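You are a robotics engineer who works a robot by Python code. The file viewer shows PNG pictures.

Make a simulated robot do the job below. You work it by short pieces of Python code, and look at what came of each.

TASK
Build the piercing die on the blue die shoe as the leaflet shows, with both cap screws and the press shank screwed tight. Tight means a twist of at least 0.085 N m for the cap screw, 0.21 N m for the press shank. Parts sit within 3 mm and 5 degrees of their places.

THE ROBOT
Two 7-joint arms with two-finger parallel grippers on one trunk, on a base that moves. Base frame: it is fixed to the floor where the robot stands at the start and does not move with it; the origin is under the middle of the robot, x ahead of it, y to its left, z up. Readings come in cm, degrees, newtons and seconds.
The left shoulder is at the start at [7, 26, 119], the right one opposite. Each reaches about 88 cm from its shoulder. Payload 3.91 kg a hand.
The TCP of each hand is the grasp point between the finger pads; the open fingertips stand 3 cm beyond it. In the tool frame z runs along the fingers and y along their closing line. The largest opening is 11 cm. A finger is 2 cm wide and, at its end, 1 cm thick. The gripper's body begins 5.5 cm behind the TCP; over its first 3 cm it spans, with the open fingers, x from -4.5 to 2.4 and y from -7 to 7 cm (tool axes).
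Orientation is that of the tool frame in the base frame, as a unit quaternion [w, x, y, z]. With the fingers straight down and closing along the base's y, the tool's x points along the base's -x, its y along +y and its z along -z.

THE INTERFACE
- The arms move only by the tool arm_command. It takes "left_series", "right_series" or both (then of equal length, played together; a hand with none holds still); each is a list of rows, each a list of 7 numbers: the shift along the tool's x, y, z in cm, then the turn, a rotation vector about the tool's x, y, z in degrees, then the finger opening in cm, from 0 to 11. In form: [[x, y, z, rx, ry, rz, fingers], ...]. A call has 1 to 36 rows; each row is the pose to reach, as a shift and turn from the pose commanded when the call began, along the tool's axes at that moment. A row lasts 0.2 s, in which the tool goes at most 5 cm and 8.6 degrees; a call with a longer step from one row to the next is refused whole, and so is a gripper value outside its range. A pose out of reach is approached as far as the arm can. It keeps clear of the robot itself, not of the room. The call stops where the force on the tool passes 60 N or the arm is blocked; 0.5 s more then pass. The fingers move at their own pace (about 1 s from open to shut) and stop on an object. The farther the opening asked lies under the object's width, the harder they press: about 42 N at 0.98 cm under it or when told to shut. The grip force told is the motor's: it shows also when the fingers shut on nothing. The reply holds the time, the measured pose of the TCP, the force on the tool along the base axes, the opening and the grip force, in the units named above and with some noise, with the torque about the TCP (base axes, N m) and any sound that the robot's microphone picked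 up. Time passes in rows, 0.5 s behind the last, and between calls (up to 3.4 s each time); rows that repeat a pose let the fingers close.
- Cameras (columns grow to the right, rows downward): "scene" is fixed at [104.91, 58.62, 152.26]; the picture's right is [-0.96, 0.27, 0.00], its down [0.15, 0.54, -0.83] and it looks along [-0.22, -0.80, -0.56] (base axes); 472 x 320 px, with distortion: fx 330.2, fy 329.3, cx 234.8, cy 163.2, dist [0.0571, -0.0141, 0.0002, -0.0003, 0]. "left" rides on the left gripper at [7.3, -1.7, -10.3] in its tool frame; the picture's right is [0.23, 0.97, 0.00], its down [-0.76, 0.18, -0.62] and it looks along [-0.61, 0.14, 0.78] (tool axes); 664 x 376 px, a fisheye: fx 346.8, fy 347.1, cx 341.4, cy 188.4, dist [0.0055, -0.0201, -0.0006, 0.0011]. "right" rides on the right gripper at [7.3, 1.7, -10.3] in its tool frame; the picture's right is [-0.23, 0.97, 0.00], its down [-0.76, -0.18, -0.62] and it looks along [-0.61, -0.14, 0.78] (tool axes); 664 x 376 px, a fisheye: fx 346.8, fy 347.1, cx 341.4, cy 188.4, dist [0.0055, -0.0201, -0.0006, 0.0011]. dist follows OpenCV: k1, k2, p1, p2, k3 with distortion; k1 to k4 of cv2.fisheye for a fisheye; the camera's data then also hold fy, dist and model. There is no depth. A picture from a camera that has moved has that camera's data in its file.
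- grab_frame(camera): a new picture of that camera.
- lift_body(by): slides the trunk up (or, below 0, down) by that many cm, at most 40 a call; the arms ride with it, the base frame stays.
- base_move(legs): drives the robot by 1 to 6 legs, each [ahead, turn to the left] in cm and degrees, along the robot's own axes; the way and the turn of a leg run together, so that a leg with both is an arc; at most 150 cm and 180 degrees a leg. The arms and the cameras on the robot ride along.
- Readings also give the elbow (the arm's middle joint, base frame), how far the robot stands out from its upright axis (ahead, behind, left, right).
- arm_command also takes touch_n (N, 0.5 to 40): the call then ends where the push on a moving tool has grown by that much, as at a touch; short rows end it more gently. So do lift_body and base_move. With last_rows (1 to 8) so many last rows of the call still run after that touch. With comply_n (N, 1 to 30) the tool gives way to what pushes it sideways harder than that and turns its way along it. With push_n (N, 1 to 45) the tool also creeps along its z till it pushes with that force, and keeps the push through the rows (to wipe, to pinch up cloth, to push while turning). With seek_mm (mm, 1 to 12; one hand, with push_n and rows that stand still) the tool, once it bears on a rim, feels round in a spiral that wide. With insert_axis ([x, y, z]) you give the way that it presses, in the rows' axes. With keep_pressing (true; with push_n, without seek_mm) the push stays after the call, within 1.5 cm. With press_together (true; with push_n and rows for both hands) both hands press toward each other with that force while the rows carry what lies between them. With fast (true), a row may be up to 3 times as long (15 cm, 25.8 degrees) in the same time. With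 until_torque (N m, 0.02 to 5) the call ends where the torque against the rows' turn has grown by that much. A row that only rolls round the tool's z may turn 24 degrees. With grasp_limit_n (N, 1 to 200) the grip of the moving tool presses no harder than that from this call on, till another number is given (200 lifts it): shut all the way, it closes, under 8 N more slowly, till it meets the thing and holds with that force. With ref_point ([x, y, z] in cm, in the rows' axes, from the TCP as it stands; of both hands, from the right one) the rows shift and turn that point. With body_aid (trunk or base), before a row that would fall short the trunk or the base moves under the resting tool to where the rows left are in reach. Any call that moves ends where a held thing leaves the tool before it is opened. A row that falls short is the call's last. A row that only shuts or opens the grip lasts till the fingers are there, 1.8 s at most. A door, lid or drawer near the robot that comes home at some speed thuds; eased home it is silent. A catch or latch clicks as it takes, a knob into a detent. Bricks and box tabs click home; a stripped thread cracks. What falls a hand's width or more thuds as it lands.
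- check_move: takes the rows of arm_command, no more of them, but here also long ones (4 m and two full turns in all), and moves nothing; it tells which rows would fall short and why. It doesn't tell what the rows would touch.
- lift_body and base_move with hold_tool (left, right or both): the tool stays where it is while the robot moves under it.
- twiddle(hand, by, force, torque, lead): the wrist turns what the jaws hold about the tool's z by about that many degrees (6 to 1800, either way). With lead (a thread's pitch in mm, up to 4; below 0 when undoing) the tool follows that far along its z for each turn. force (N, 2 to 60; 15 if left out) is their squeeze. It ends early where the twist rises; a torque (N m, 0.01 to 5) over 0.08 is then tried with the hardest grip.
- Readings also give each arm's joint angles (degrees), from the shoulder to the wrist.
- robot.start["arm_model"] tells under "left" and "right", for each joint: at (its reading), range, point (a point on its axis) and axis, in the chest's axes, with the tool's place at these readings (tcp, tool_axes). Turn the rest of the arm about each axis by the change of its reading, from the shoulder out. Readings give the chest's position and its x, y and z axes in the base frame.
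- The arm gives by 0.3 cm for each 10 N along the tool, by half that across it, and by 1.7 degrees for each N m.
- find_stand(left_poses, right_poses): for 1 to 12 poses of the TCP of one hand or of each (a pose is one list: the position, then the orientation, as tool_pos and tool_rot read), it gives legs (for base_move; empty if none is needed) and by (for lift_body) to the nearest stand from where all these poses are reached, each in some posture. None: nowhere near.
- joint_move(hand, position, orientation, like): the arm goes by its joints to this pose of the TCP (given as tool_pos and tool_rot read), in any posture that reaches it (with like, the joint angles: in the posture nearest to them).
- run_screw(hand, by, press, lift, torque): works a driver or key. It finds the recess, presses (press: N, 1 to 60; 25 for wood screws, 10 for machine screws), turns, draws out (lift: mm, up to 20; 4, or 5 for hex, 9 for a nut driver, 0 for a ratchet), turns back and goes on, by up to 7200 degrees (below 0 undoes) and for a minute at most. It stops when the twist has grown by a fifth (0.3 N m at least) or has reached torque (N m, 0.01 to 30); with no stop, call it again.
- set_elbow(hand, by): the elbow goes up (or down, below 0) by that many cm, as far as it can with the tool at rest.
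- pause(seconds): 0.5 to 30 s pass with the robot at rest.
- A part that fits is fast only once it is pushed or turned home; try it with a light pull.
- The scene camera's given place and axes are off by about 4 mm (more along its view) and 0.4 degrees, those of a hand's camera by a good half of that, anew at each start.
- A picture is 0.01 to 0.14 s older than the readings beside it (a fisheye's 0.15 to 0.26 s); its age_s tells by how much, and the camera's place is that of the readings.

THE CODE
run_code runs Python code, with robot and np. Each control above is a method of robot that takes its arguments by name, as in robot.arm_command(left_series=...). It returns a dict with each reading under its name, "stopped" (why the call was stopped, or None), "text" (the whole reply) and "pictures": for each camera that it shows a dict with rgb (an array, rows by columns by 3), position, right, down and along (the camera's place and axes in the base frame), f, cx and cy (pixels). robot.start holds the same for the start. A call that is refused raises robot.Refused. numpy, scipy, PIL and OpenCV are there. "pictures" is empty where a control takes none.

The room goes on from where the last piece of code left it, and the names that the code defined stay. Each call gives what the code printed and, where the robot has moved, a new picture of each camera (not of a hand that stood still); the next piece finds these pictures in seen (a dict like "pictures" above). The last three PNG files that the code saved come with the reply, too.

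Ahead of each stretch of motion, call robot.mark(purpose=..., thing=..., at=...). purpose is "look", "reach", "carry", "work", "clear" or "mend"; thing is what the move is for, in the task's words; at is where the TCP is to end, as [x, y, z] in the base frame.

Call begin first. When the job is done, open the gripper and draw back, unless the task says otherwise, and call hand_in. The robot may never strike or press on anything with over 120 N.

Request:
begin()

```text
The code runs in /workdir/runs/start0.
clock: 0.0
left_tool_pos: [51.08, 13.16, 111.08]
left_tool_rot: [0.0, 0.0, 1.0, 0.0]
left_force: [0.4, 0.0, 0.4]
left_moment: [0.0, 0.03, -0.01]
left_width: 11.03
left_grip_force: 0.0
left_joint angles: [121.1, 17.3, -102.1, 97.8, -83.6, 28.9, 168.9]
left_elbow: [39.19, 34.59, 137.67]
right_tool_pos: [44.96, -29.72, 113.59]
right_tool_rot: [-0.001, 0.0, 1.0, -0.001]
right_force: [-0.6, -0.5, -0.4]
right_moment: [0.02, -0.01, -0.01]
right_width: 11.03
right_grip_force: 0.0
right_joint angles: [134.8, 41.0, -112.4, 116.2, -83.6, 33.1, 160.3]
right_elbow: [29.32, -48.84, 139.41]
trunk travel left (down, up): [-70.0, 24.0]
robot x, y, heading: [-0.01, 0.1, -0.1]
stands out: [55.8, 28.4, 40.9, 56.3]
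chest position: [0.02, -0.01, 118.97]
chest axes: [[1.0, 0.0, -0.0002], [0.0, 1.0, 0.0001], [0.0002, -0.0001, 1.0]]
at 0 s; pictures: scene, right, left
```

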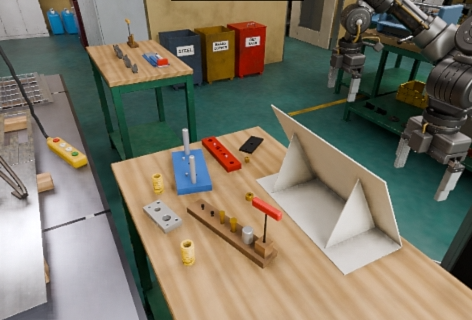

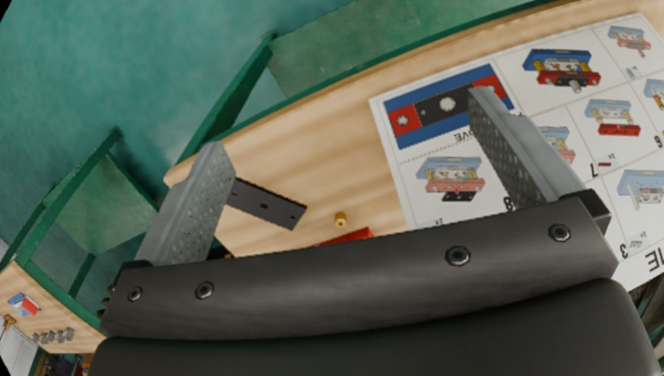

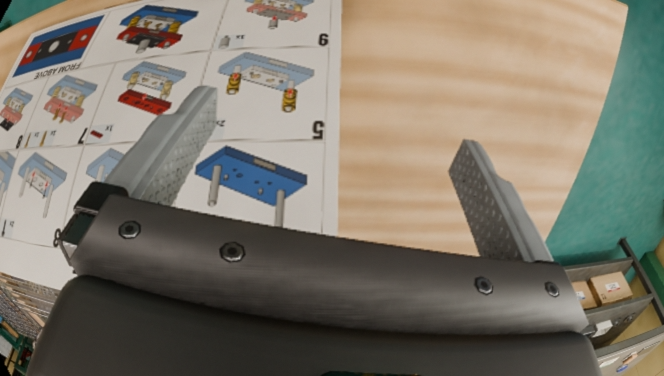

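```python
import numpy as np, cv2, os, json
from PIL import Image
print(os.getcwd())
print({k:(v if k not in('pictures','text') else None) for k,v in robot.start.items()})
P=robot.start['pictures']
for k,v in P.items():
    print(k,{a:(b if a!='rgb' else b.shape) for a,b in v.items()})
def up(img,box=None,s=3,name='a.png',rot=0):
    im=Image.fromarray(img)
    if box: im=im.crop(box)
    im=im.resize((int(im.width*s),int(im.height*s)),Image.BICUBIC)
    if rot: im=im.rotate(rot,expand=True)
    im.save(name)
up(P['scene']['rgb'],(100,90,420,320),4,'s0.png')
up(P['left']['rgb'],(0,0,400,280),3.5,'l0.png',180)
up(P['right']['rgb'],(340,0,664,300),4,'r0.png',180)
```

```text
/workdir/runs/start0
{'stopped': None, 'text': None, 'clock': 0.0, 'left_tool_pos': [51.08, 13.16, 111.08], 'left_tool_rot': [0.0, 0.0, 1.0, 0.0], 'left_force': [0.4, 0.0, 0.4], 'left_moment': [0.0, 0.03, -0.01], 'left_width': 11.03, 'left_grip_force': 0.0, 'left_joint angles': [121.1, 17.3, -102.1, 97.8, -83.6, 28.9, 168.9], 'left_elbow': [39.19, 34.59, 137.67], 'right_tool_pos': [44.96, -29.72, 113.59], 'right_tool_rot': [-0.001, 0.0, 1.0, -0.001], 'right_force': [-0.6, -0.5, -0.4], 'right_moment': [0.02, -0.01, -0.01], 'right_width': 11.03, 'right_grip_force': 0.0, 'right_joint angles': [134.8, 41.0, -112.4, 116.2, -83.6, 33.1, 160.3], 'right_elbow': [29.32, -48.84, 139.41], 'trunk travel left (down, up)': [-70.0, 24.0], 'robot x, y, heading': [-0.01, 0.1, -0.1], 'stands out': [55.8, 28.4, 40.9, 56.3], 'chest position': [0.02, -0.01, 118.97], 'chest axes': [[1.0, 0.0, -0.0002], [0.0, 1.0, 0.0001], [0.0002, -0.0001, 1.0]], 'pictures': None, 'arm_model': {'left': {'at': [121.05, 17.28, -102.14, 97.76, -83.65, 28.94, 168.91], 'range': [[-66.0, 170.0], [-23.0, 147.0], [-147.0, 147.0], [2.0, 144.0], [-84.0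, 84.0], [-115.0, 115.0], [-172.0, 172.0]], 'point': [[6.98, 18.79, 0.01], [6.98, 26.03, 0.01], [16.26, 29.4, 5.6], [39.04, 34.37, 18.55], [47.35, 12.5, 17.81], [51.04, 13.22, 11.03], [51.04, 13.22, 5.53]], 'axis': [[0.0, -1.0, 0.0001], [-0.516, 0.0001, 0.8566], [-0.8179, -0.2971, -0.4926], [0.4509, 0.2008, -0.8697], [-0.8587, -0.1683, -0.484], [-0.1922, 0.9814, -0.0003], [-0.0002, 0.0002, 1.0]], 'slides': [False, False, False, False, False, False, False], 'tcp': [51.04, 13.22, -7.97], 'tool_axes': [[-1.0, 0.0001, -0.0002], [0.0001, 1.0, -0.0002], [0.0002, -0.0002, -1.0]]}, 'right': {'at': [134.8, 41.05, -112.39, 116.18, -83.65, 33.12, 160.35], 'range': [[-66.0, 170.0], [-23.0, 147.0], [-147.0, 147.0], [2.0, 144.0], [-84.0, 84.0], [-115.0, 115.0], [-172.0, 172.0]], 'point': [[6.98, -18.77, 0.01], [6.98, -26.0, 0.01], [13.05, -33.46, 6.05], [29.39, -48.69, 20.61], [40.92, -28.32, 20.15], [44.91, -29.75, 13.66], [44.91, -29.75, 8.16]], 'axis': [[0.0, -1.0, 0.0001], [0.7048, -0.0001, -0.7094], [0.535, -0.6566, 0.5316], [-0.4742, 0.2874, 0.8322], [0.7886, -0.2816, 0.5466], [0.3366, 0.9417, -0.0004], [0.0, -0.0005, -1.0]], 'slides': [False, False, False, False, False, False, False], 'tcp': [44.91, -29.75, -5.34], 'tool_axes': [[-1.0, 0.0003, 0.0], [0.0003, 1.0, -0.0005], [0.0, -0.0005, -1.0]]}}}
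scene {'position': array([104.91,  58.62, 152.26]), 'right': array([-0.9634,  0.2681,  0.    ]), 'down': array([ 0.1496,  0.5376, -0.8298]), 'along': array([-0.2224, -0.7995, -0.558 ]), 'f': 330.2, 'cx': 234.8, 'cy': 163.2, 'fy': 329.3, 'dist': array([ 0.0571, -0.0141,  0.0002, -0.0003,  0.    ]), 'model': 'radial', 'age_s': 0.034, 'rgb': (320, 472, 3)}
right {'position': array([ 37.67, -28.05, 123.91]), 'right': array([ 0.2273,  0.9739, -0.0019]), 'down': array([ 0.7625, -0.1767,  0.6225]), 'along': array([ 0.6059, -0.1429, -0.7826]), 'f': 346.8, 'cx': 341.4, 'cy': 188.4, 'fy': 347.1, 'dist': array([ 0.0055, -0.0201, -0.0006,  0.0011]), 'model': 'fisheye', 'age_s': 0.22, 'rgb': (376, 664, 3)}
left {'position': array([ 43.74,  11.54, 121.28]), 'right': array([-2.270e-01,  9.739e-01, -2.000e-04]), 'down': array([0.7616, 0.1778, 0.6232]), 'along': array([ 0.607 ,  0.1414, -0.7821]), 'f': 346.8, 'cx': 341.4, 'cy': 188.4, 'fy': 347.1, 'dist': array([ 0.0055, -0.0201, -0.0006,  0.0011]), 'model': 'fisheye', 'age_s': 0.232, 'rgb': (376, 664, 3)}
at 0 s; pictures: s0.png, l0.png, r0.png
```

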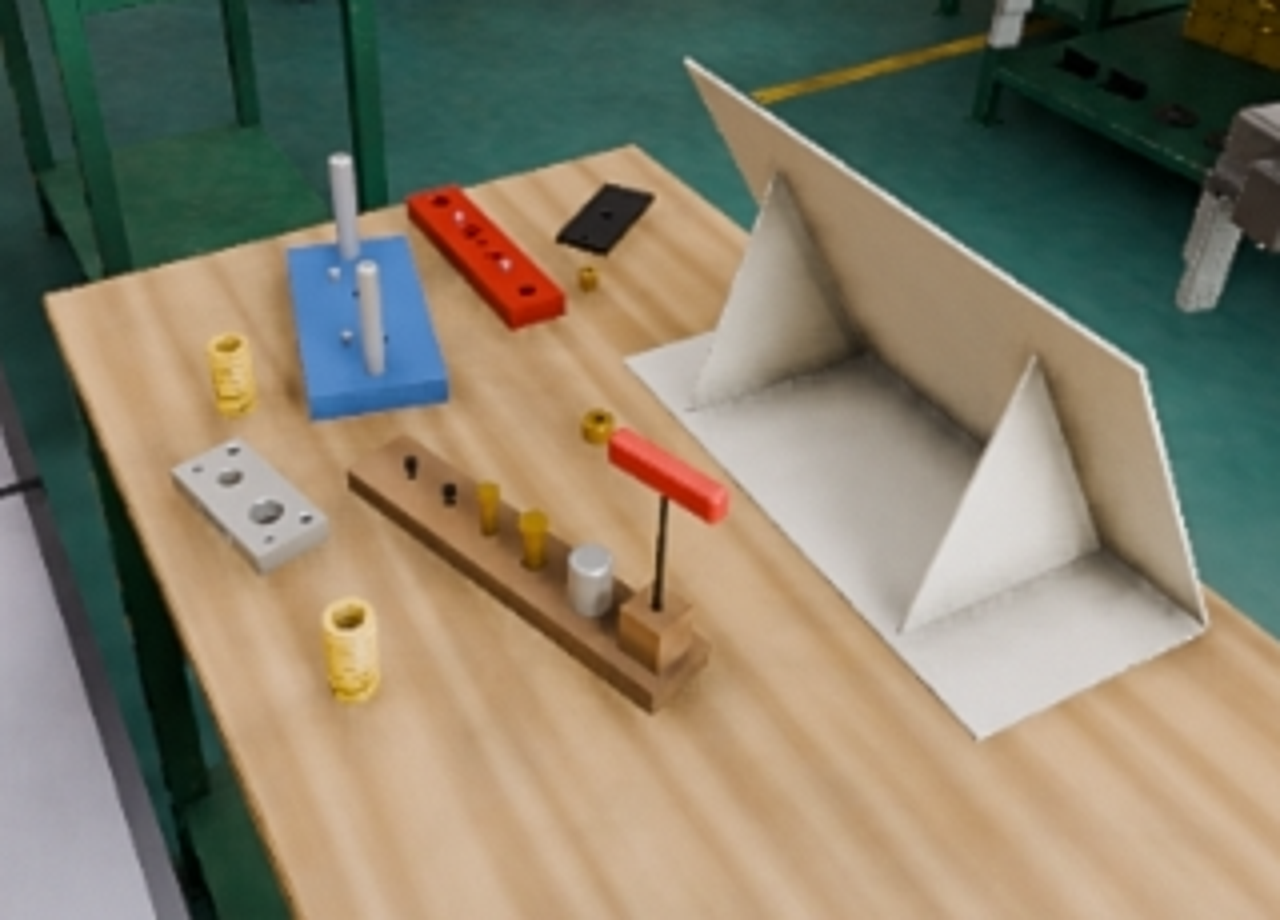

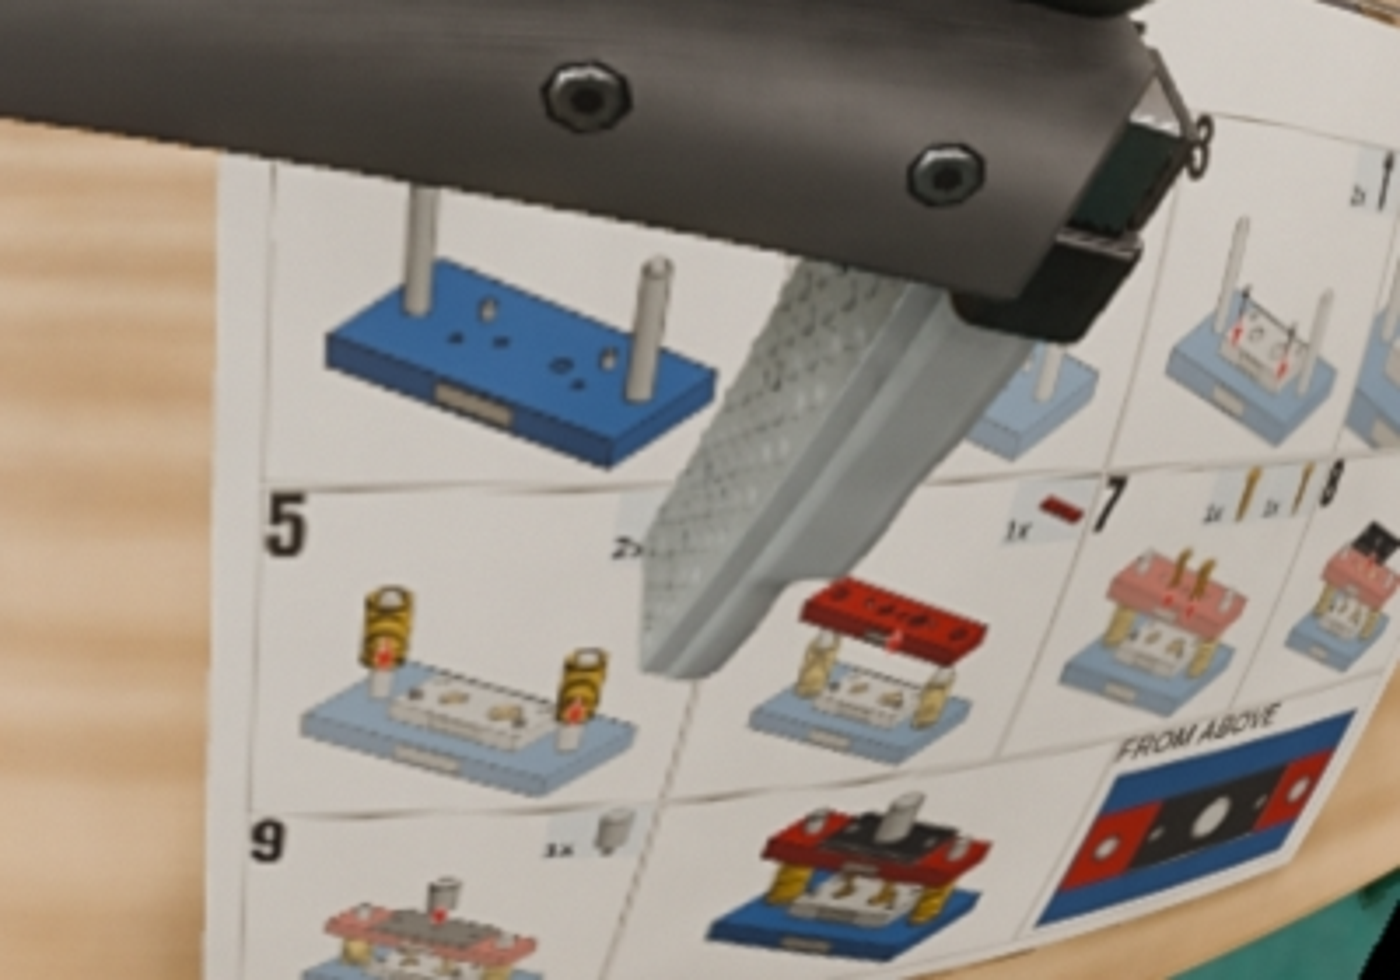

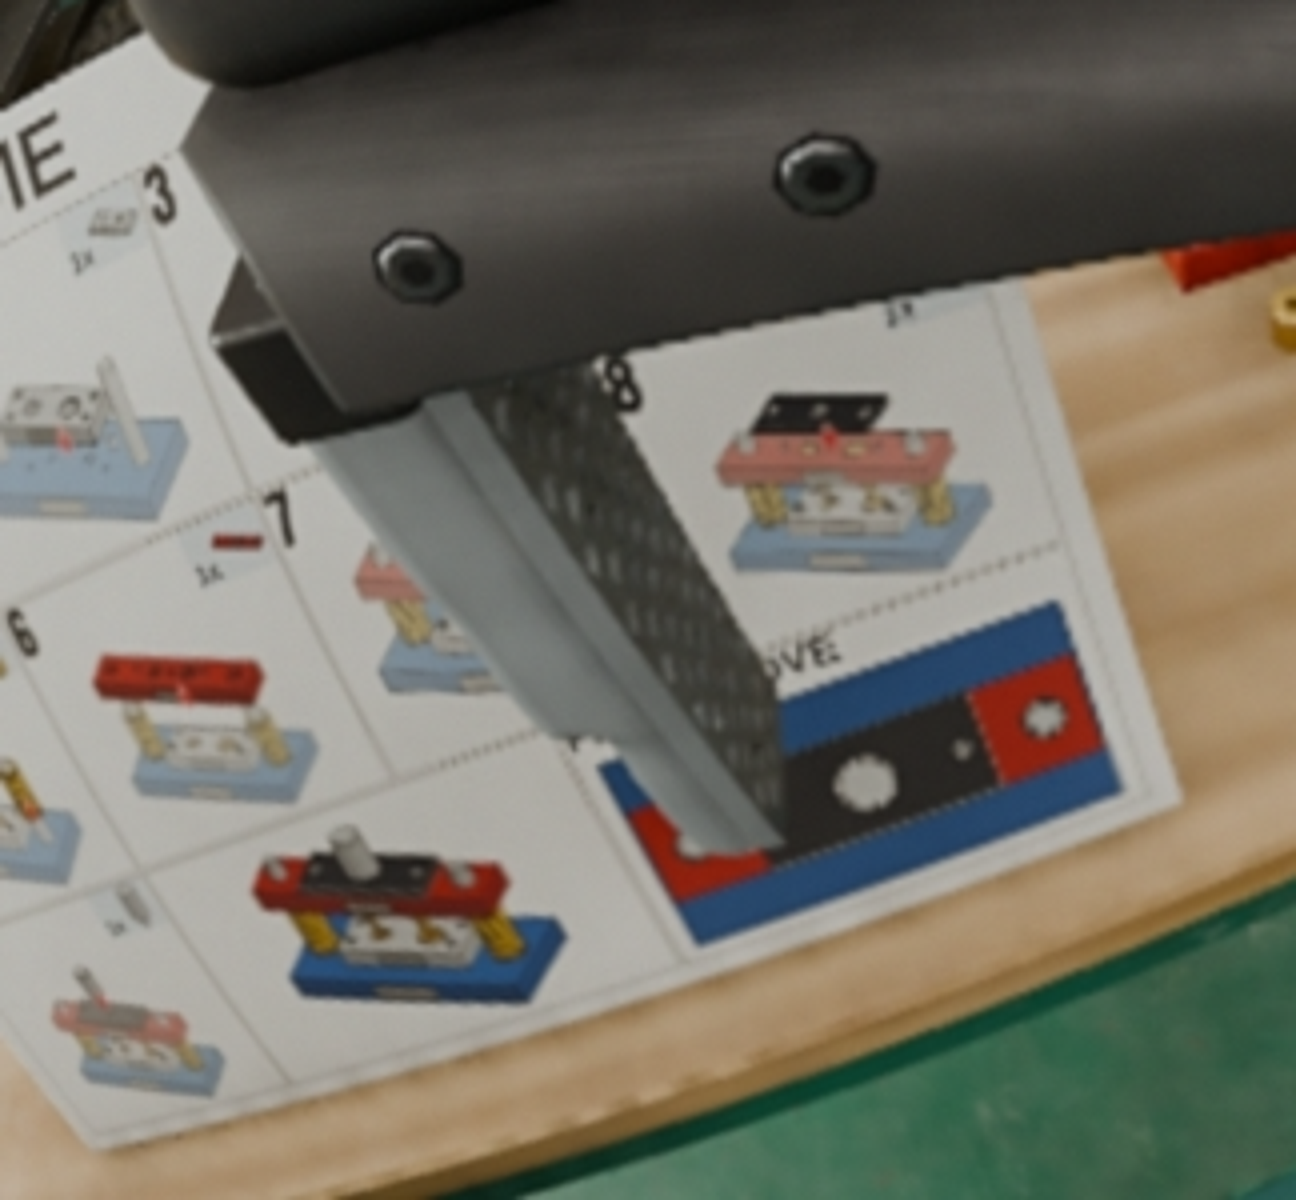

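```python
from scipy.spatial.transform import Rotation as Rot
from scipy.optimize import least_squares
def camR(c): 
    R=np.array([c['right'],c['down'],c['along']],float)
    u,s,vt=np.linalg.svd(R); return u@vt
def Kof(c): return np.array([[c['f'],0,c['cx']],[0,c['fy'],c['cy']],[0,0,1.]])
def proj(c,X):
    X=np.asarray(X,float); sh=X.shape; X=X.reshape(-1,3)
    Y=(X-np.asarray(c['position']))@camR(c).T
    d=c['dist']
    if c['model']=='fisheye':
        r=np.hypot(Y[:,0],Y[:,1])+1e-12; th=np.arctan2(r,Y[:,2])
        td=th*(1+d[0]*th**2+d[1]*th**4+d[2]*th**6+d[3]*th**8)
        u=c['f']*td*Y[:,0]/r+c['cx']; v=c['fy']*td*Y[:,1]/r+c['cy']
    else:
        x=Y[:,0]/Y[:,2]; y=Y[:,1]/Y[:,2]; r2=x*x+y*y
        k=1+d[0]*r2+d[1]*r2**2+d[4]*r2**3
        xd=x*k+2*d[2]*x*y+d[3]*(r2+2*x*x); yd=y*k+d[2]*(r2+2*y*y)+2*d[3]*x*y
        u=c['f']*xd+c['cx']; v=c['fy']*yd+c['cy']
    return np.stack([u,v],-1).reshape(sh[:-1]+(2,))
def ray(c,uv):
    uv=np.asarray(uv,float); sh=uv.shape; uv=uv.reshape(-1,2); d=c['dist']
    if c['model']=='fisheye':
        x=(uv[:,0]-c['cx'])/c['f']; y=(uv[:,1]-c['cy'])/c['fy']; td=np.hypot(x,y)+1e-12; th=td.copy()
        for i in range(15):
            f=th*(1+d[0]*th**2+d[1]*th**4+d[2]*th**6+d[3]*th**8)-td
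            fp=1+3*d[0]*th**2+5*d[1]*th**4+7*d[2]*th**6+9*d[3]*th**8
            th-=f/fp
        Y=np.stack([np.sin(th)*x/td,np.sin(th)*y/td,np.cos(th)],-1)
    else:
        n=cv2.undistortPoints(uv.reshape(-1,1,2),Kof(c),np.asarray(d,float)).reshape(-1,2)
        Y=np.c_[n,np.ones(len(n))]; Y/=np.linalg.norm(Y,axis=1,keepdims=True)
    return (Y@camR(c)).reshape(sh[:-1]+(3,))
def onz(c,uv,z):
    r=ray(c,uv); p=np.asarray(c['position'])
    t=(z-p[2])/r[...,2]
    return p+r*t[...,None]
def tri(obs):
    A=np.zeros((3,3)); b=np.zeros(3)
    for c,uv in obs:
        r=ray(c,uv); M=np.eye(3)-np.outer(r,r); A+=M; b+=M@c['position']
    X=np.linalg.solve(A,b)
    return X,[np.round(proj(c,X)-np.array(uv),1) for c,uv in obs]
np.set_printoptions(precision=2,suppress=True,linewidth=160)
S0,L0,R0=P['scene'],P['left'],P['right']
from PIL import ImageDraw
def zoom(c,box,s,name,pts=None,grid=10,lines=None,gain=1.0):
    img=c['rgb'] if isinstance(c,dict) else c
    if gain!=1.0: img=np.clip(255*(img/255.)**(1/gain),0,255).astype(np.uint8)
    im=Image.fromarray(img).crop(box); im=im.resize((int(im.width*s),int(im.height*s)),Image.BICUBIC)
    dr=ImageDraw.Draw(im)
    T=lambda u,v:((u-box[0]+.5)*s,(v-box[1]+.5)*s)
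    if grid:
        for u in range((box[0]//grid+1)*grid,box[2],grid):
            x,_=T(u,0); dr.line([(x,0),(x,8)],fill=(255,255,0)); dr.text((x+2,8),str(u),fill=(255,255,0))
        for v in range((box[1]//grid+1)*grid,box[3],grid):
            _,y=T(0,v); dr.line([(0,y),(8,y)],fill=(255,255,0)); dr.text((10,y-5),str(v),fill=(255,255,0))
    if pts is not None:
        for u,v in np.asarray(pts).reshape(-1,2):
            x,y=T(u,v); dr.line([(x-5,y),(x+5,y)],fill=(0,255,0)); dr.line([(x,y-5),(x,y+5)],fill=(0,255,0))
    if lines is not None:
        for L in lines:
            dr.line([T(u,v) for u,v in L],fill=(0,255,0))
    if name: im.save(name)
    return im
zoom(R0,(190,140,400,280),6,'a.png')
zoom(S0,(190,120,290,190),12,'b.png')
zoom(R0,(340,0,664,310),4,'c.png',grid=20)
```

```text
at 0 s; pictures: a.png, b.png, c.png
```

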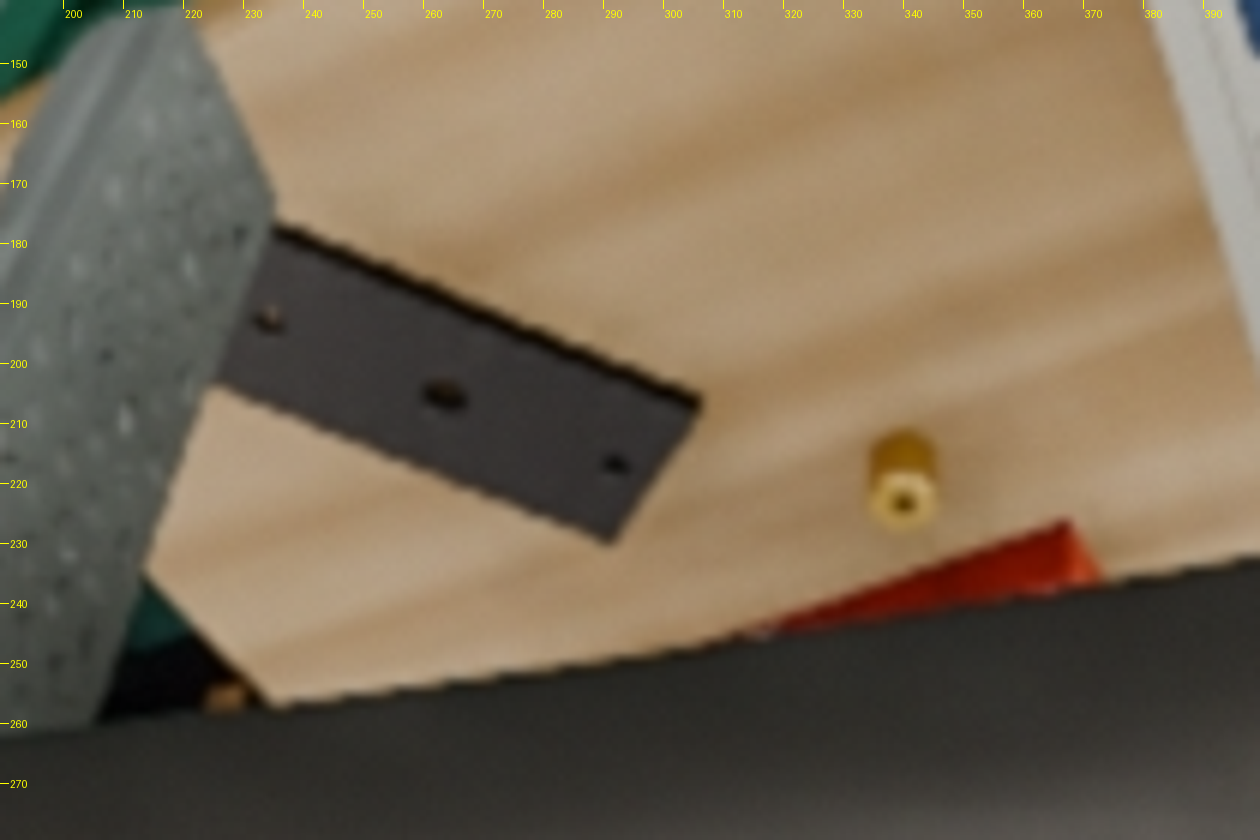

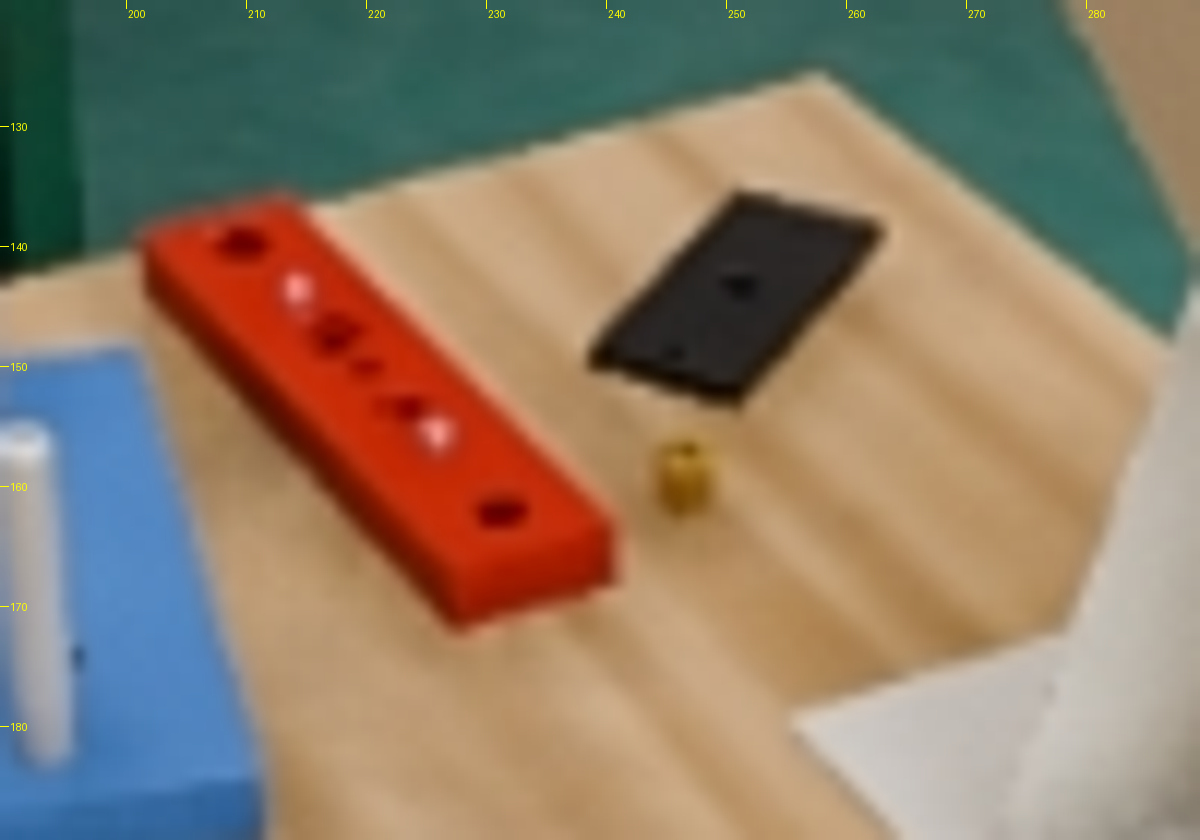

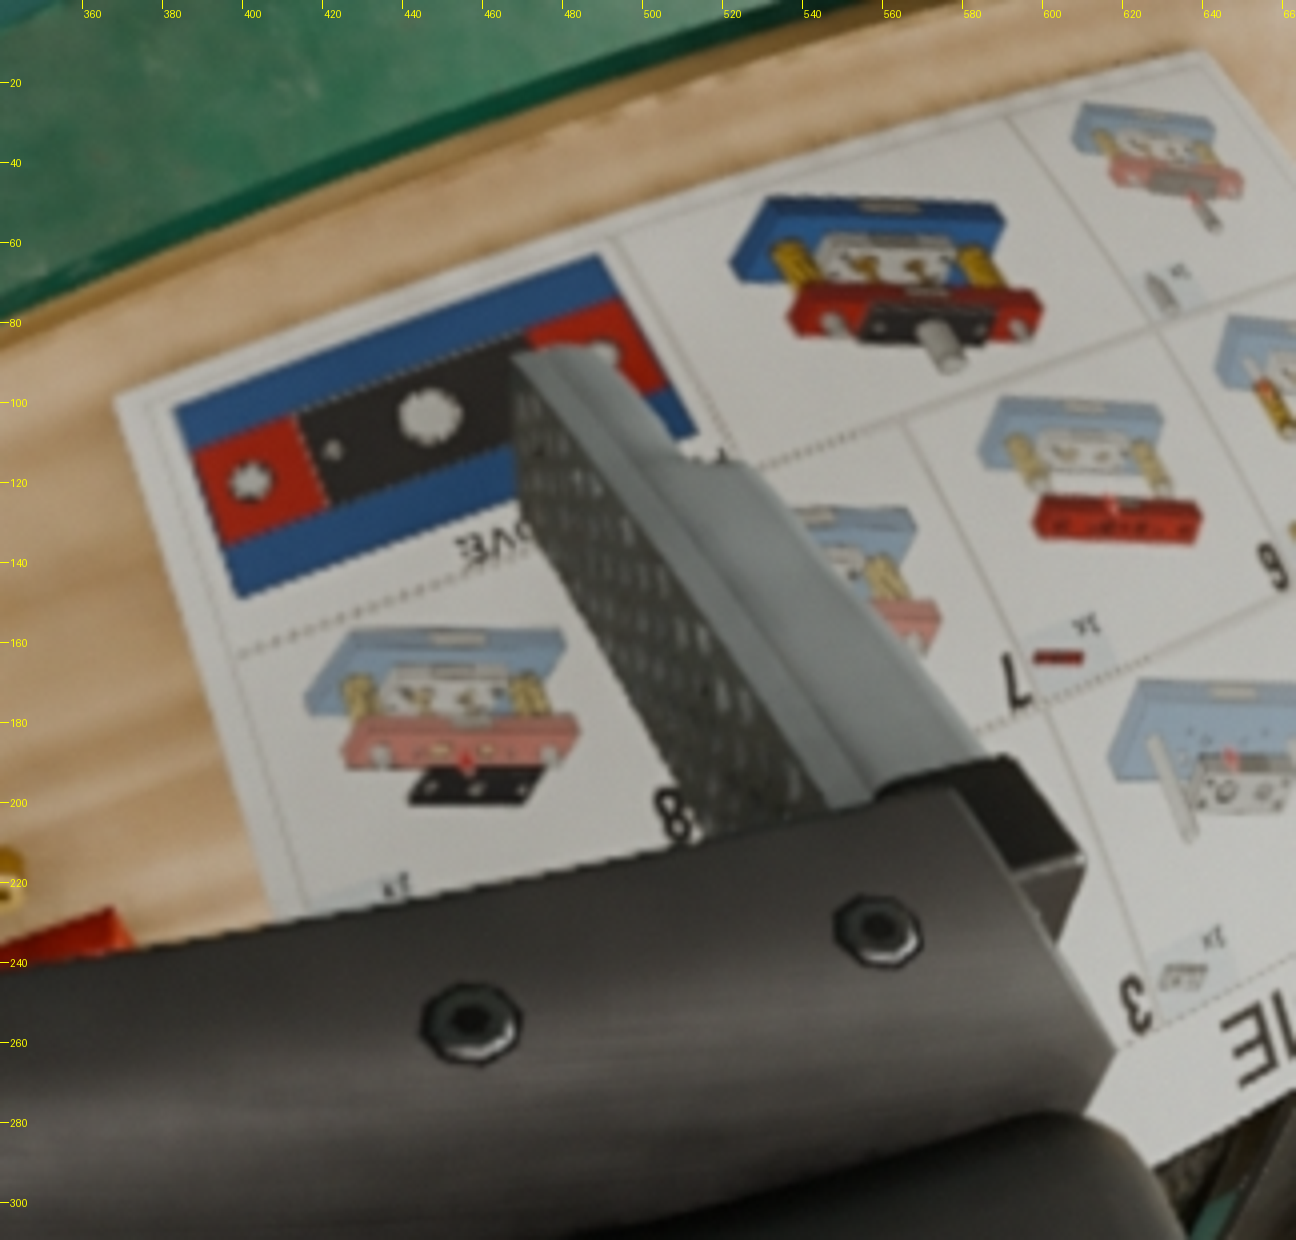

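```python
print(tri([(S0,(251,143.4)),(R0,(263.5,205.3))]))
print(tri([(S0,(246.6,157)),(R0,(340,223))]))
print(tri([(S0,(240.8,168)),(R0,(367.7,226))]))
print(tri([(S0,(250.8,153.2)),(R0,(306.5,206))]))
print(tri([(S0,(238.6,149)),(R0,(291,230))]))
print(tri([(S0,(257.8,125.5)),(R0,(165,172))]))
zoom(S0,(130,115,300,290),7,'a.png')
zoom(S0,(240,90,420,290),6,'b.png')
zoom(L0,(0,0,400,290),3.3,'c.png',grid=20)
```

```text
(array([ 68.34, -47.62,  85.71]), [array([0.9, 1.2]), array([-1.8,  3.5])])
(array([ 73.44, -36.98,  86.81]), [array([1.1, 1.3]), array([-1.9,  3.7])])
(array([ 76.72, -33.23,  85.07]), [array([1.2, 1.3]), array([-1.8,  3.4])])
(array([ 70.36, -41.45,  85.22]), [array([1.1, 1.2]), array([-1.9,  3.7])])
(array([ 74.22, -45.13,  85.63]), [array([0.8, 1. ]), array([-1.4,  2.7])])
(array([ 60.04, -62.33,  84.47]), [array([1.7, 2.4]), array([-3.8,  7.2])])
at 0 s; pictures: a.png, b.png, c.png
```

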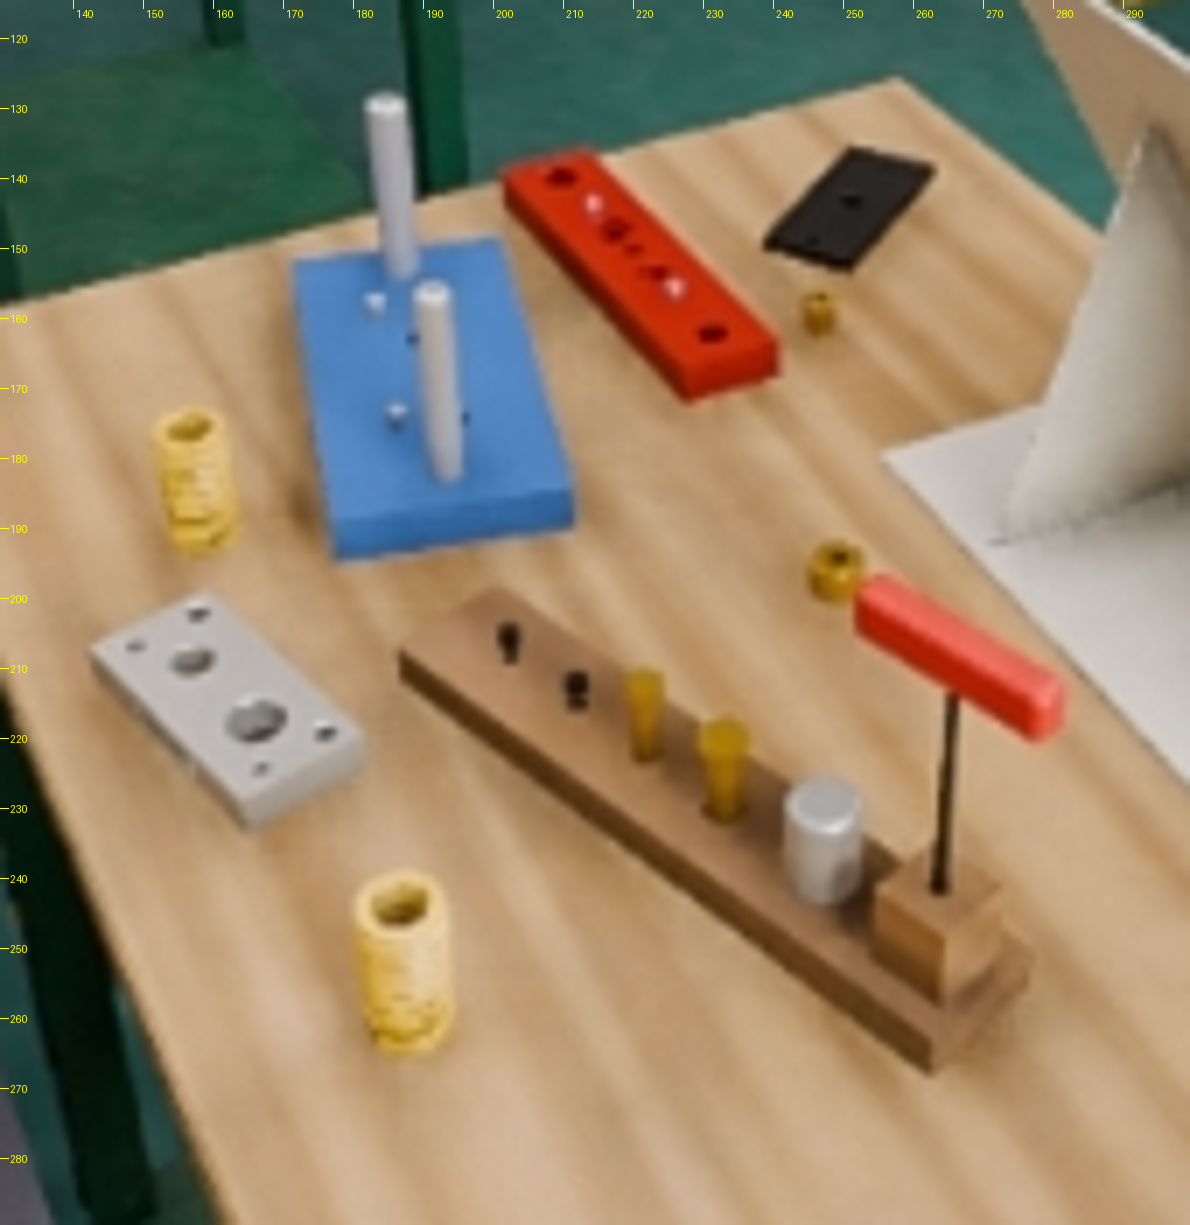

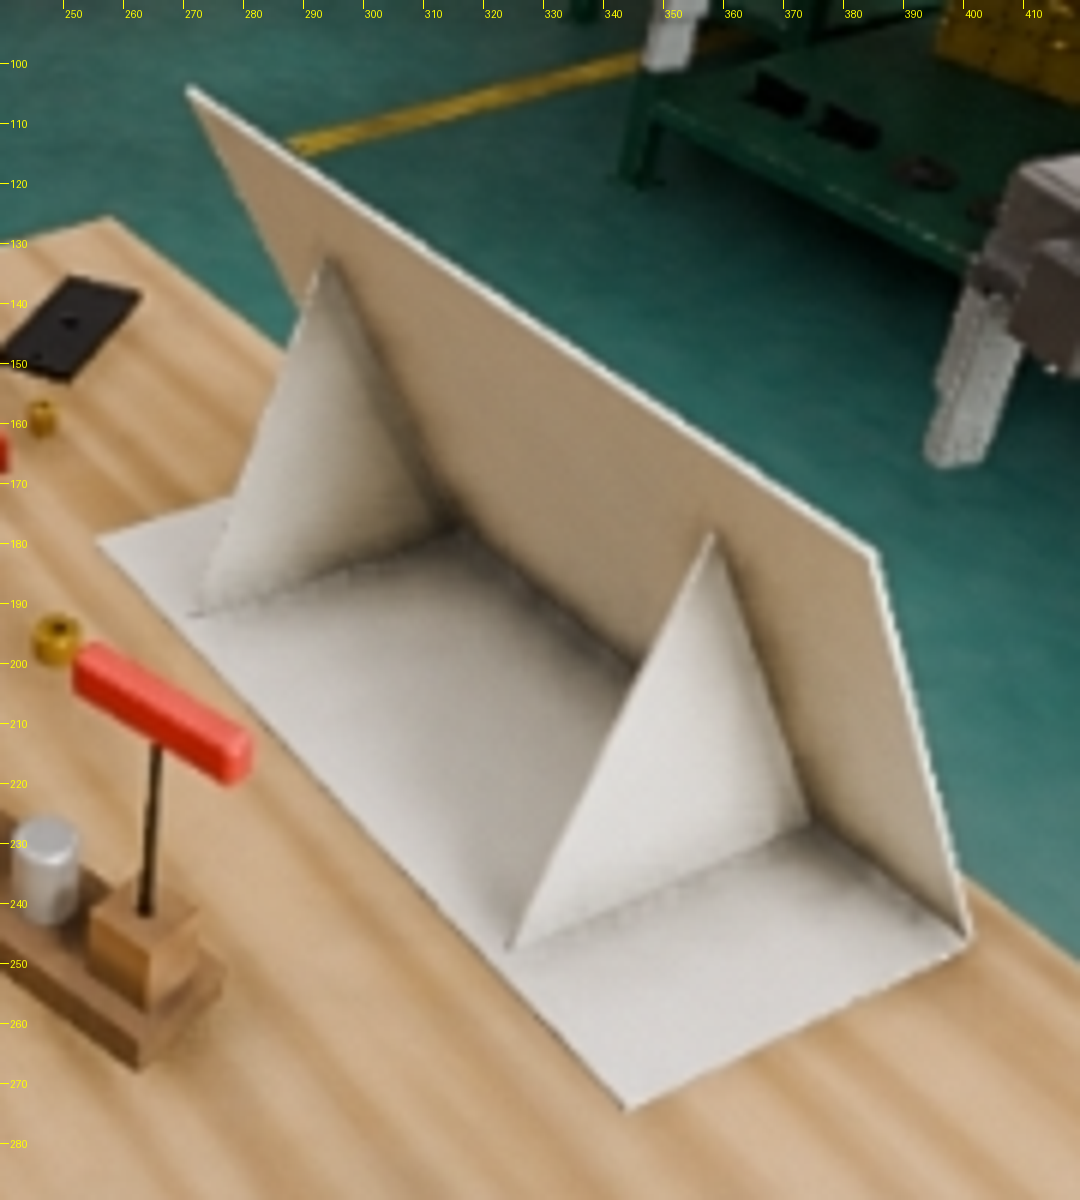

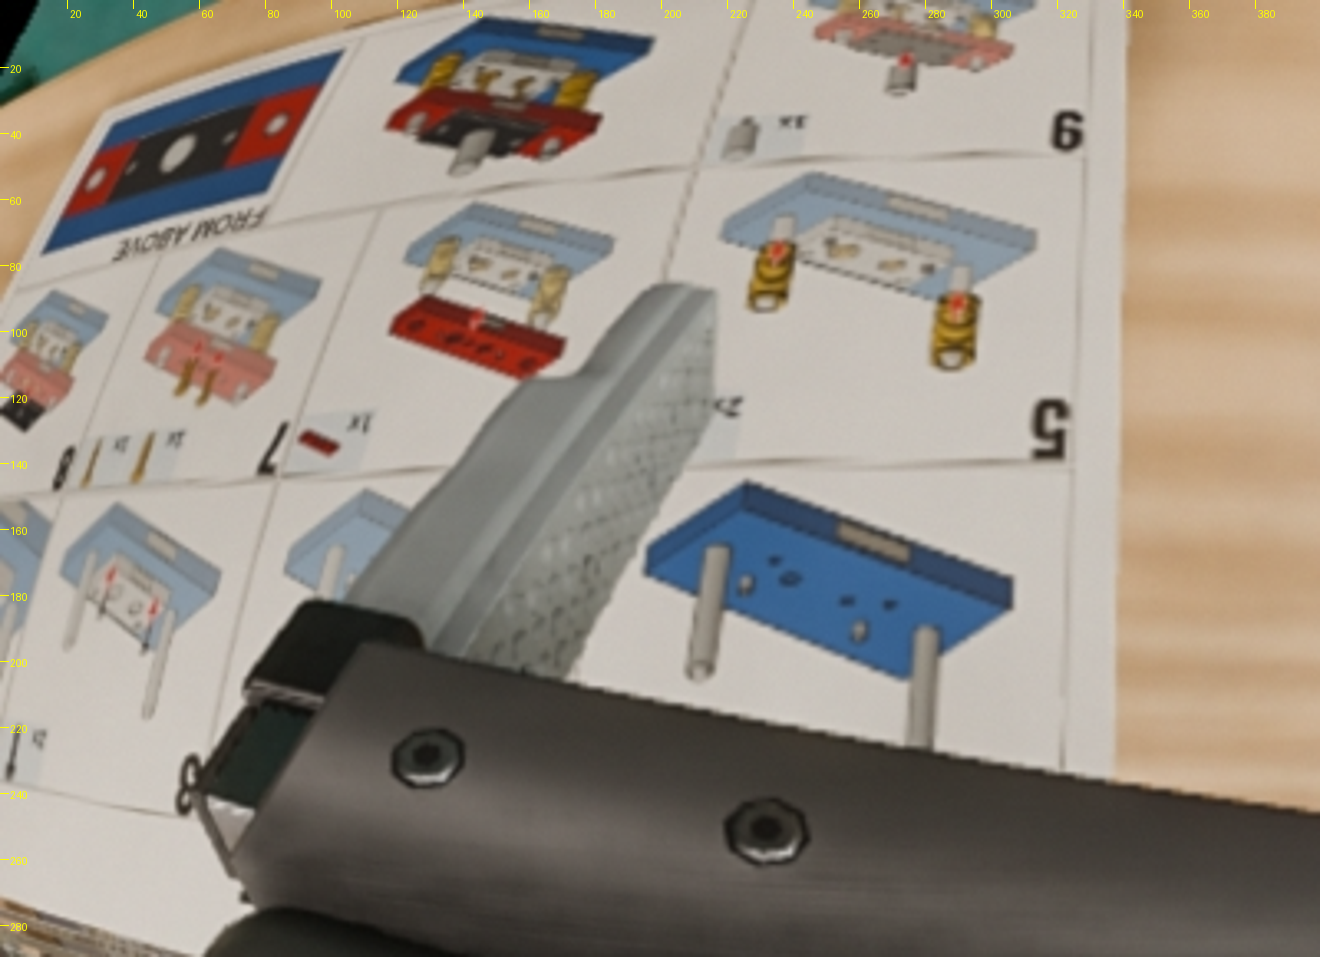

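```python
ZT=85.0
for n,uv,z in [('table corner near-right',(257.8,125.5),85),('table far-right',(111,163),85),('table far edge',(175,320),85),('table near edge',(472,283),85),
 ('stand base a',(255.5,179.5),85),('stand base b',(344,274.5),85),('stand base c',(401,245),85),
 ('shoe c1',(171,152),87),('shoe c2',(201,148.5),87),('shoe c3',(211.5,184.5),87),('shoe c4',(177,189),87),('post1',(187,153.5),87),('post2',(193.7,182.5),87),
 ('red1',(201,139.5),87),('red2',(213.5,135.7),87),('red3',(240.7,163),87),('red4',(227.5,167),87),
 ('spring1',(158.5,190.5),85),('spring2',(188,261.5),85),('die1',(142.5,207.5),86.5),('die2',(159,199),86.5),('die3',(181.5,219.5),86.5),('die4',(164.5,229),86.5),
 ('button big',(249,194),86.5),('button small',(246.6,157),86.5),('rack1',(186.5,208),86.5),('rack2',(200.5,198.5),86.5),('rack3',(276.5,251),86.5),('rack4',(262.5,264),86.5),
 ('screw1',(202.5,209),86.5),('screw2',(212,215.5),86.5),('punch1',(222,222.5),86.5),('punch2',(233,230.5),86.5),('shank',(247,240),86.5),('key',(263.5,241.5),90)]:
    print(n,onz(S0,uv,z))
print(tri([(L0,(32,33)),(R0,(368,99))]))
print(tri([(L0,(32.5,37)),(R0,(383,101.5))]))
print(tri([(L0,(104,14)),(R0,(489.5,63))]))
print(tri([(L0,(12,77)),(R0,(399.5,149))]))
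print(tri([(L0,(80,57)),(R0,(514,108))]))
print(tri([(L0,(83,141)),(R0,(600,175))]))
print(tri([(L0,(63,246)),(R0,(618,262))]))
```

```text
table corner near-right [ 60.38 -63.71  85.  ]
table far-right [121.3  -49.91  85.  ]
table far edge [106.32  16.4   85.  ]
table near edge [38.37 25.24 85.  ]
stand base a [ 73.99 -26.27  85.  ]
stand base b [65.66 15.76 85.  ]
stand base c [46.28 11.31 85.  ]
shoe c1 [ 99.76 -48.46  87.  ]
shoe c2 [ 88.55 -47.96  87.  ]
shoe c3 [ 89.46 -24.99  87.  ]
shoe c4 [100.46 -25.64  87.  ]
post1 [ 94.2  -45.83  87.  ]
post2 [ 94.81 -27.59  87.  ]
red1 [ 87.27 -54.73  87.  ]
red2 [ 81.84 -56.42  87.  ]
red3 [ 76.85 -34.44  87.  ]
red4 [ 81.98 -33.27  87.  ]
spring1 [106.17 -29.06  85.  ]
spring2 [101.37   1.94  85.  ]
die1 [111.34 -20.22  86.5 ]
die2 [106.34 -22.84  86.5 ]
die3 [100.97 -11.99  86.5 ]
die4 [105.95  -9.54  86.5 ]
button big [ 79.06 -17.7   86.5 ]
button small [ 73.43 -38.37  86.5 ]
rack1 [ 98.87 -16.45  86.5 ]
rack2 [ 94.08 -19.63  86.5 ]
rack3 [79.23  5.96 86.5 ]
rack4 [84.04  8.85 86.5 ]
screw1 [ 94.4  -14.74  86.5 ]
screw2 [ 92.29 -11.25  86.5 ]
punch1 [90.19 -7.71 86.5 ]
punch2 [88.03 -3.9  86.5 ]
shank [85.37  0.42 86.5 ]
key [82.6   5.08 90.  ]
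(array([ 54.94, -28.86,  85.32]), [array([ 0.1, -0.3]), array([0. , 0.4])])
(array([ 55.02, -27.18,  86.75]), [array([ 0.2, -0.6]), array([0.1, 0.7])])
(array([ 52.34, -13.84,  86.58]), [array([ 0. , -0.2]), array([0. , 0.2])])
(array([ 58.41, -26.47,  92.21]), [array([ 0.1, -0.5]), array([0.1, 0.6])])
(array([ 55.6 , -13.21,  92.26]), [array([-0.,  0.]), array([-0., -0.])])
(array([ 59.38,  -6.58, 101.18]), [array([-0.2,  0.6]), array([-0.1, -0.5])])
(array([ 65.11,  -6.31, 107.9 ]), [array([-0.6,  2.3]), array([-0.3, -1.9])])
at 0 s; pictures: none, as the robot has not moved
```

```python
def Rdown(yaw):  # tool frame, fingers down, yaw deg about world z from the start orientation
    return Rot.from_euler('z',yaw,degrees=True)*Rot.from_quat([0,1,0,0])
def q_of(R):
    x,y,z,w=R.as_quat(); return [float(w),float(x),float(y),float(z)]
def R_of(q): return Rot.from_quat([q[1],q[2],q[3],q[0]])
def pose(p,R): return [float(a) for a in p]+q_of(R)
for nm,p in [('shoe',(94.5,-36.8,89)),('die',(106.1,-16.1,87)),('key',(82.6,5,100)),('spr2',(101.4,2,89)),('black',(68,-48,87))]:
    for h in ('left','right'):
        try:
            r=robot.find_stand(**{h+'_poses':[pose(p,Rdown(13))]})
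            print(nm,h,r['text'] if 'text' in r else r)
        except Exception as e: print(nm,h,'ERR',e)
# leaflet plane
Pp=np.array([[54.94,-28.86,85.32],[55.02,-27.18,86.75],[52.34,-13.84,86.58],[58.41,-26.47,92.21],[55.6,-13.21,92.26],[59.38,-6.58,101.18],[65.11,-6.31,107.9]])
c0=Pp.mean(0); nrm=np.linalg.svd(Pp-c0)[2][2]; nrm*=np.sign(nrm[2]); print(nrm)
eu=np.cross([0,0,1],nrm); eu/=np.linalg.norm(eu); ev=np.cross(nrm,eu); print(eu,ev)
def onplane(c,uv,p0,n):
    r=ray(c,uv); p=np.asarray(c['position']); return p+r*((p0-p)@n/(r@n))
for uv in [(271,104.5),(385,181.5),(401,245)]: print(onplane(S0,uv,c0,nrm))
def unwarp(c,p0,eu,ev,ur,vr,res):
    us=np.arange(ur[0],ur[1],res); vs=np.arange(vr[1],vr[0],-res)
    X=p0+us[None,:,None]*eu+vs[:,None,None]*ev
    uv=proj(c,X).astype(np.float32)
    return cv2.remap(c['rgb'],uv[...,0],uv[...,1],cv2.INTER_CUBIC)
Image.fromarray(unwarp(L0,c0,eu,ev,(-30,15),(-11,24),0.035)).save('a.png')
Image.fromarray(unwarp(R0,c0,eu,ev,(-30,15),(-11,24),0.035)).save('b.png')
```

```text
shoe left legs: [[0.0, -63.4], [50.31, 0.0], [0.0, 33.4]]
by: 0.0
shoe right legs: [[0.0, -53.1], [37.5, 0.0], [0.0, 83.1]]
by: 0.0
die left legs: [[0.0, -50.2], [117.15, 0.0], [0.0, 50.2]]
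by: 0.0
die right legs: [[0.0, -53.1], [37.5, 0.0], [0.0, 113.1]]
by: -10.0
key left legs: [[0.0, -26.6], [16.77, 0.0], [0.0, 11.6]]
by: 0.0
key right legs: [[15.0, 0.0], [0.0, 30.0]]
by: 0.0
spr2 left legs: [[15.0, 0.0], [0.0, -60.0]]
by: -10.0
spr2 right legs: [[15.0, 0.0], [0.0, 60.0]]
by: -10.0
black left legs: [[0.0, -59.0], [43.73, 0.0], [0.0, 59.0]]
by: 0.0
black right legs: [[15.0, 0.0]]
by: 0.0
[-0.82 -0.19  0.55]
[ 0.22 -0.97  0.  ] [0.53 0.12 0.84]
[ 72.36 -20.89 114.57]
[ 62.66  16.28 112.89]
[43.56  9.11 81.88]
at 0 s; pictures: scene, a.png, b.png
```

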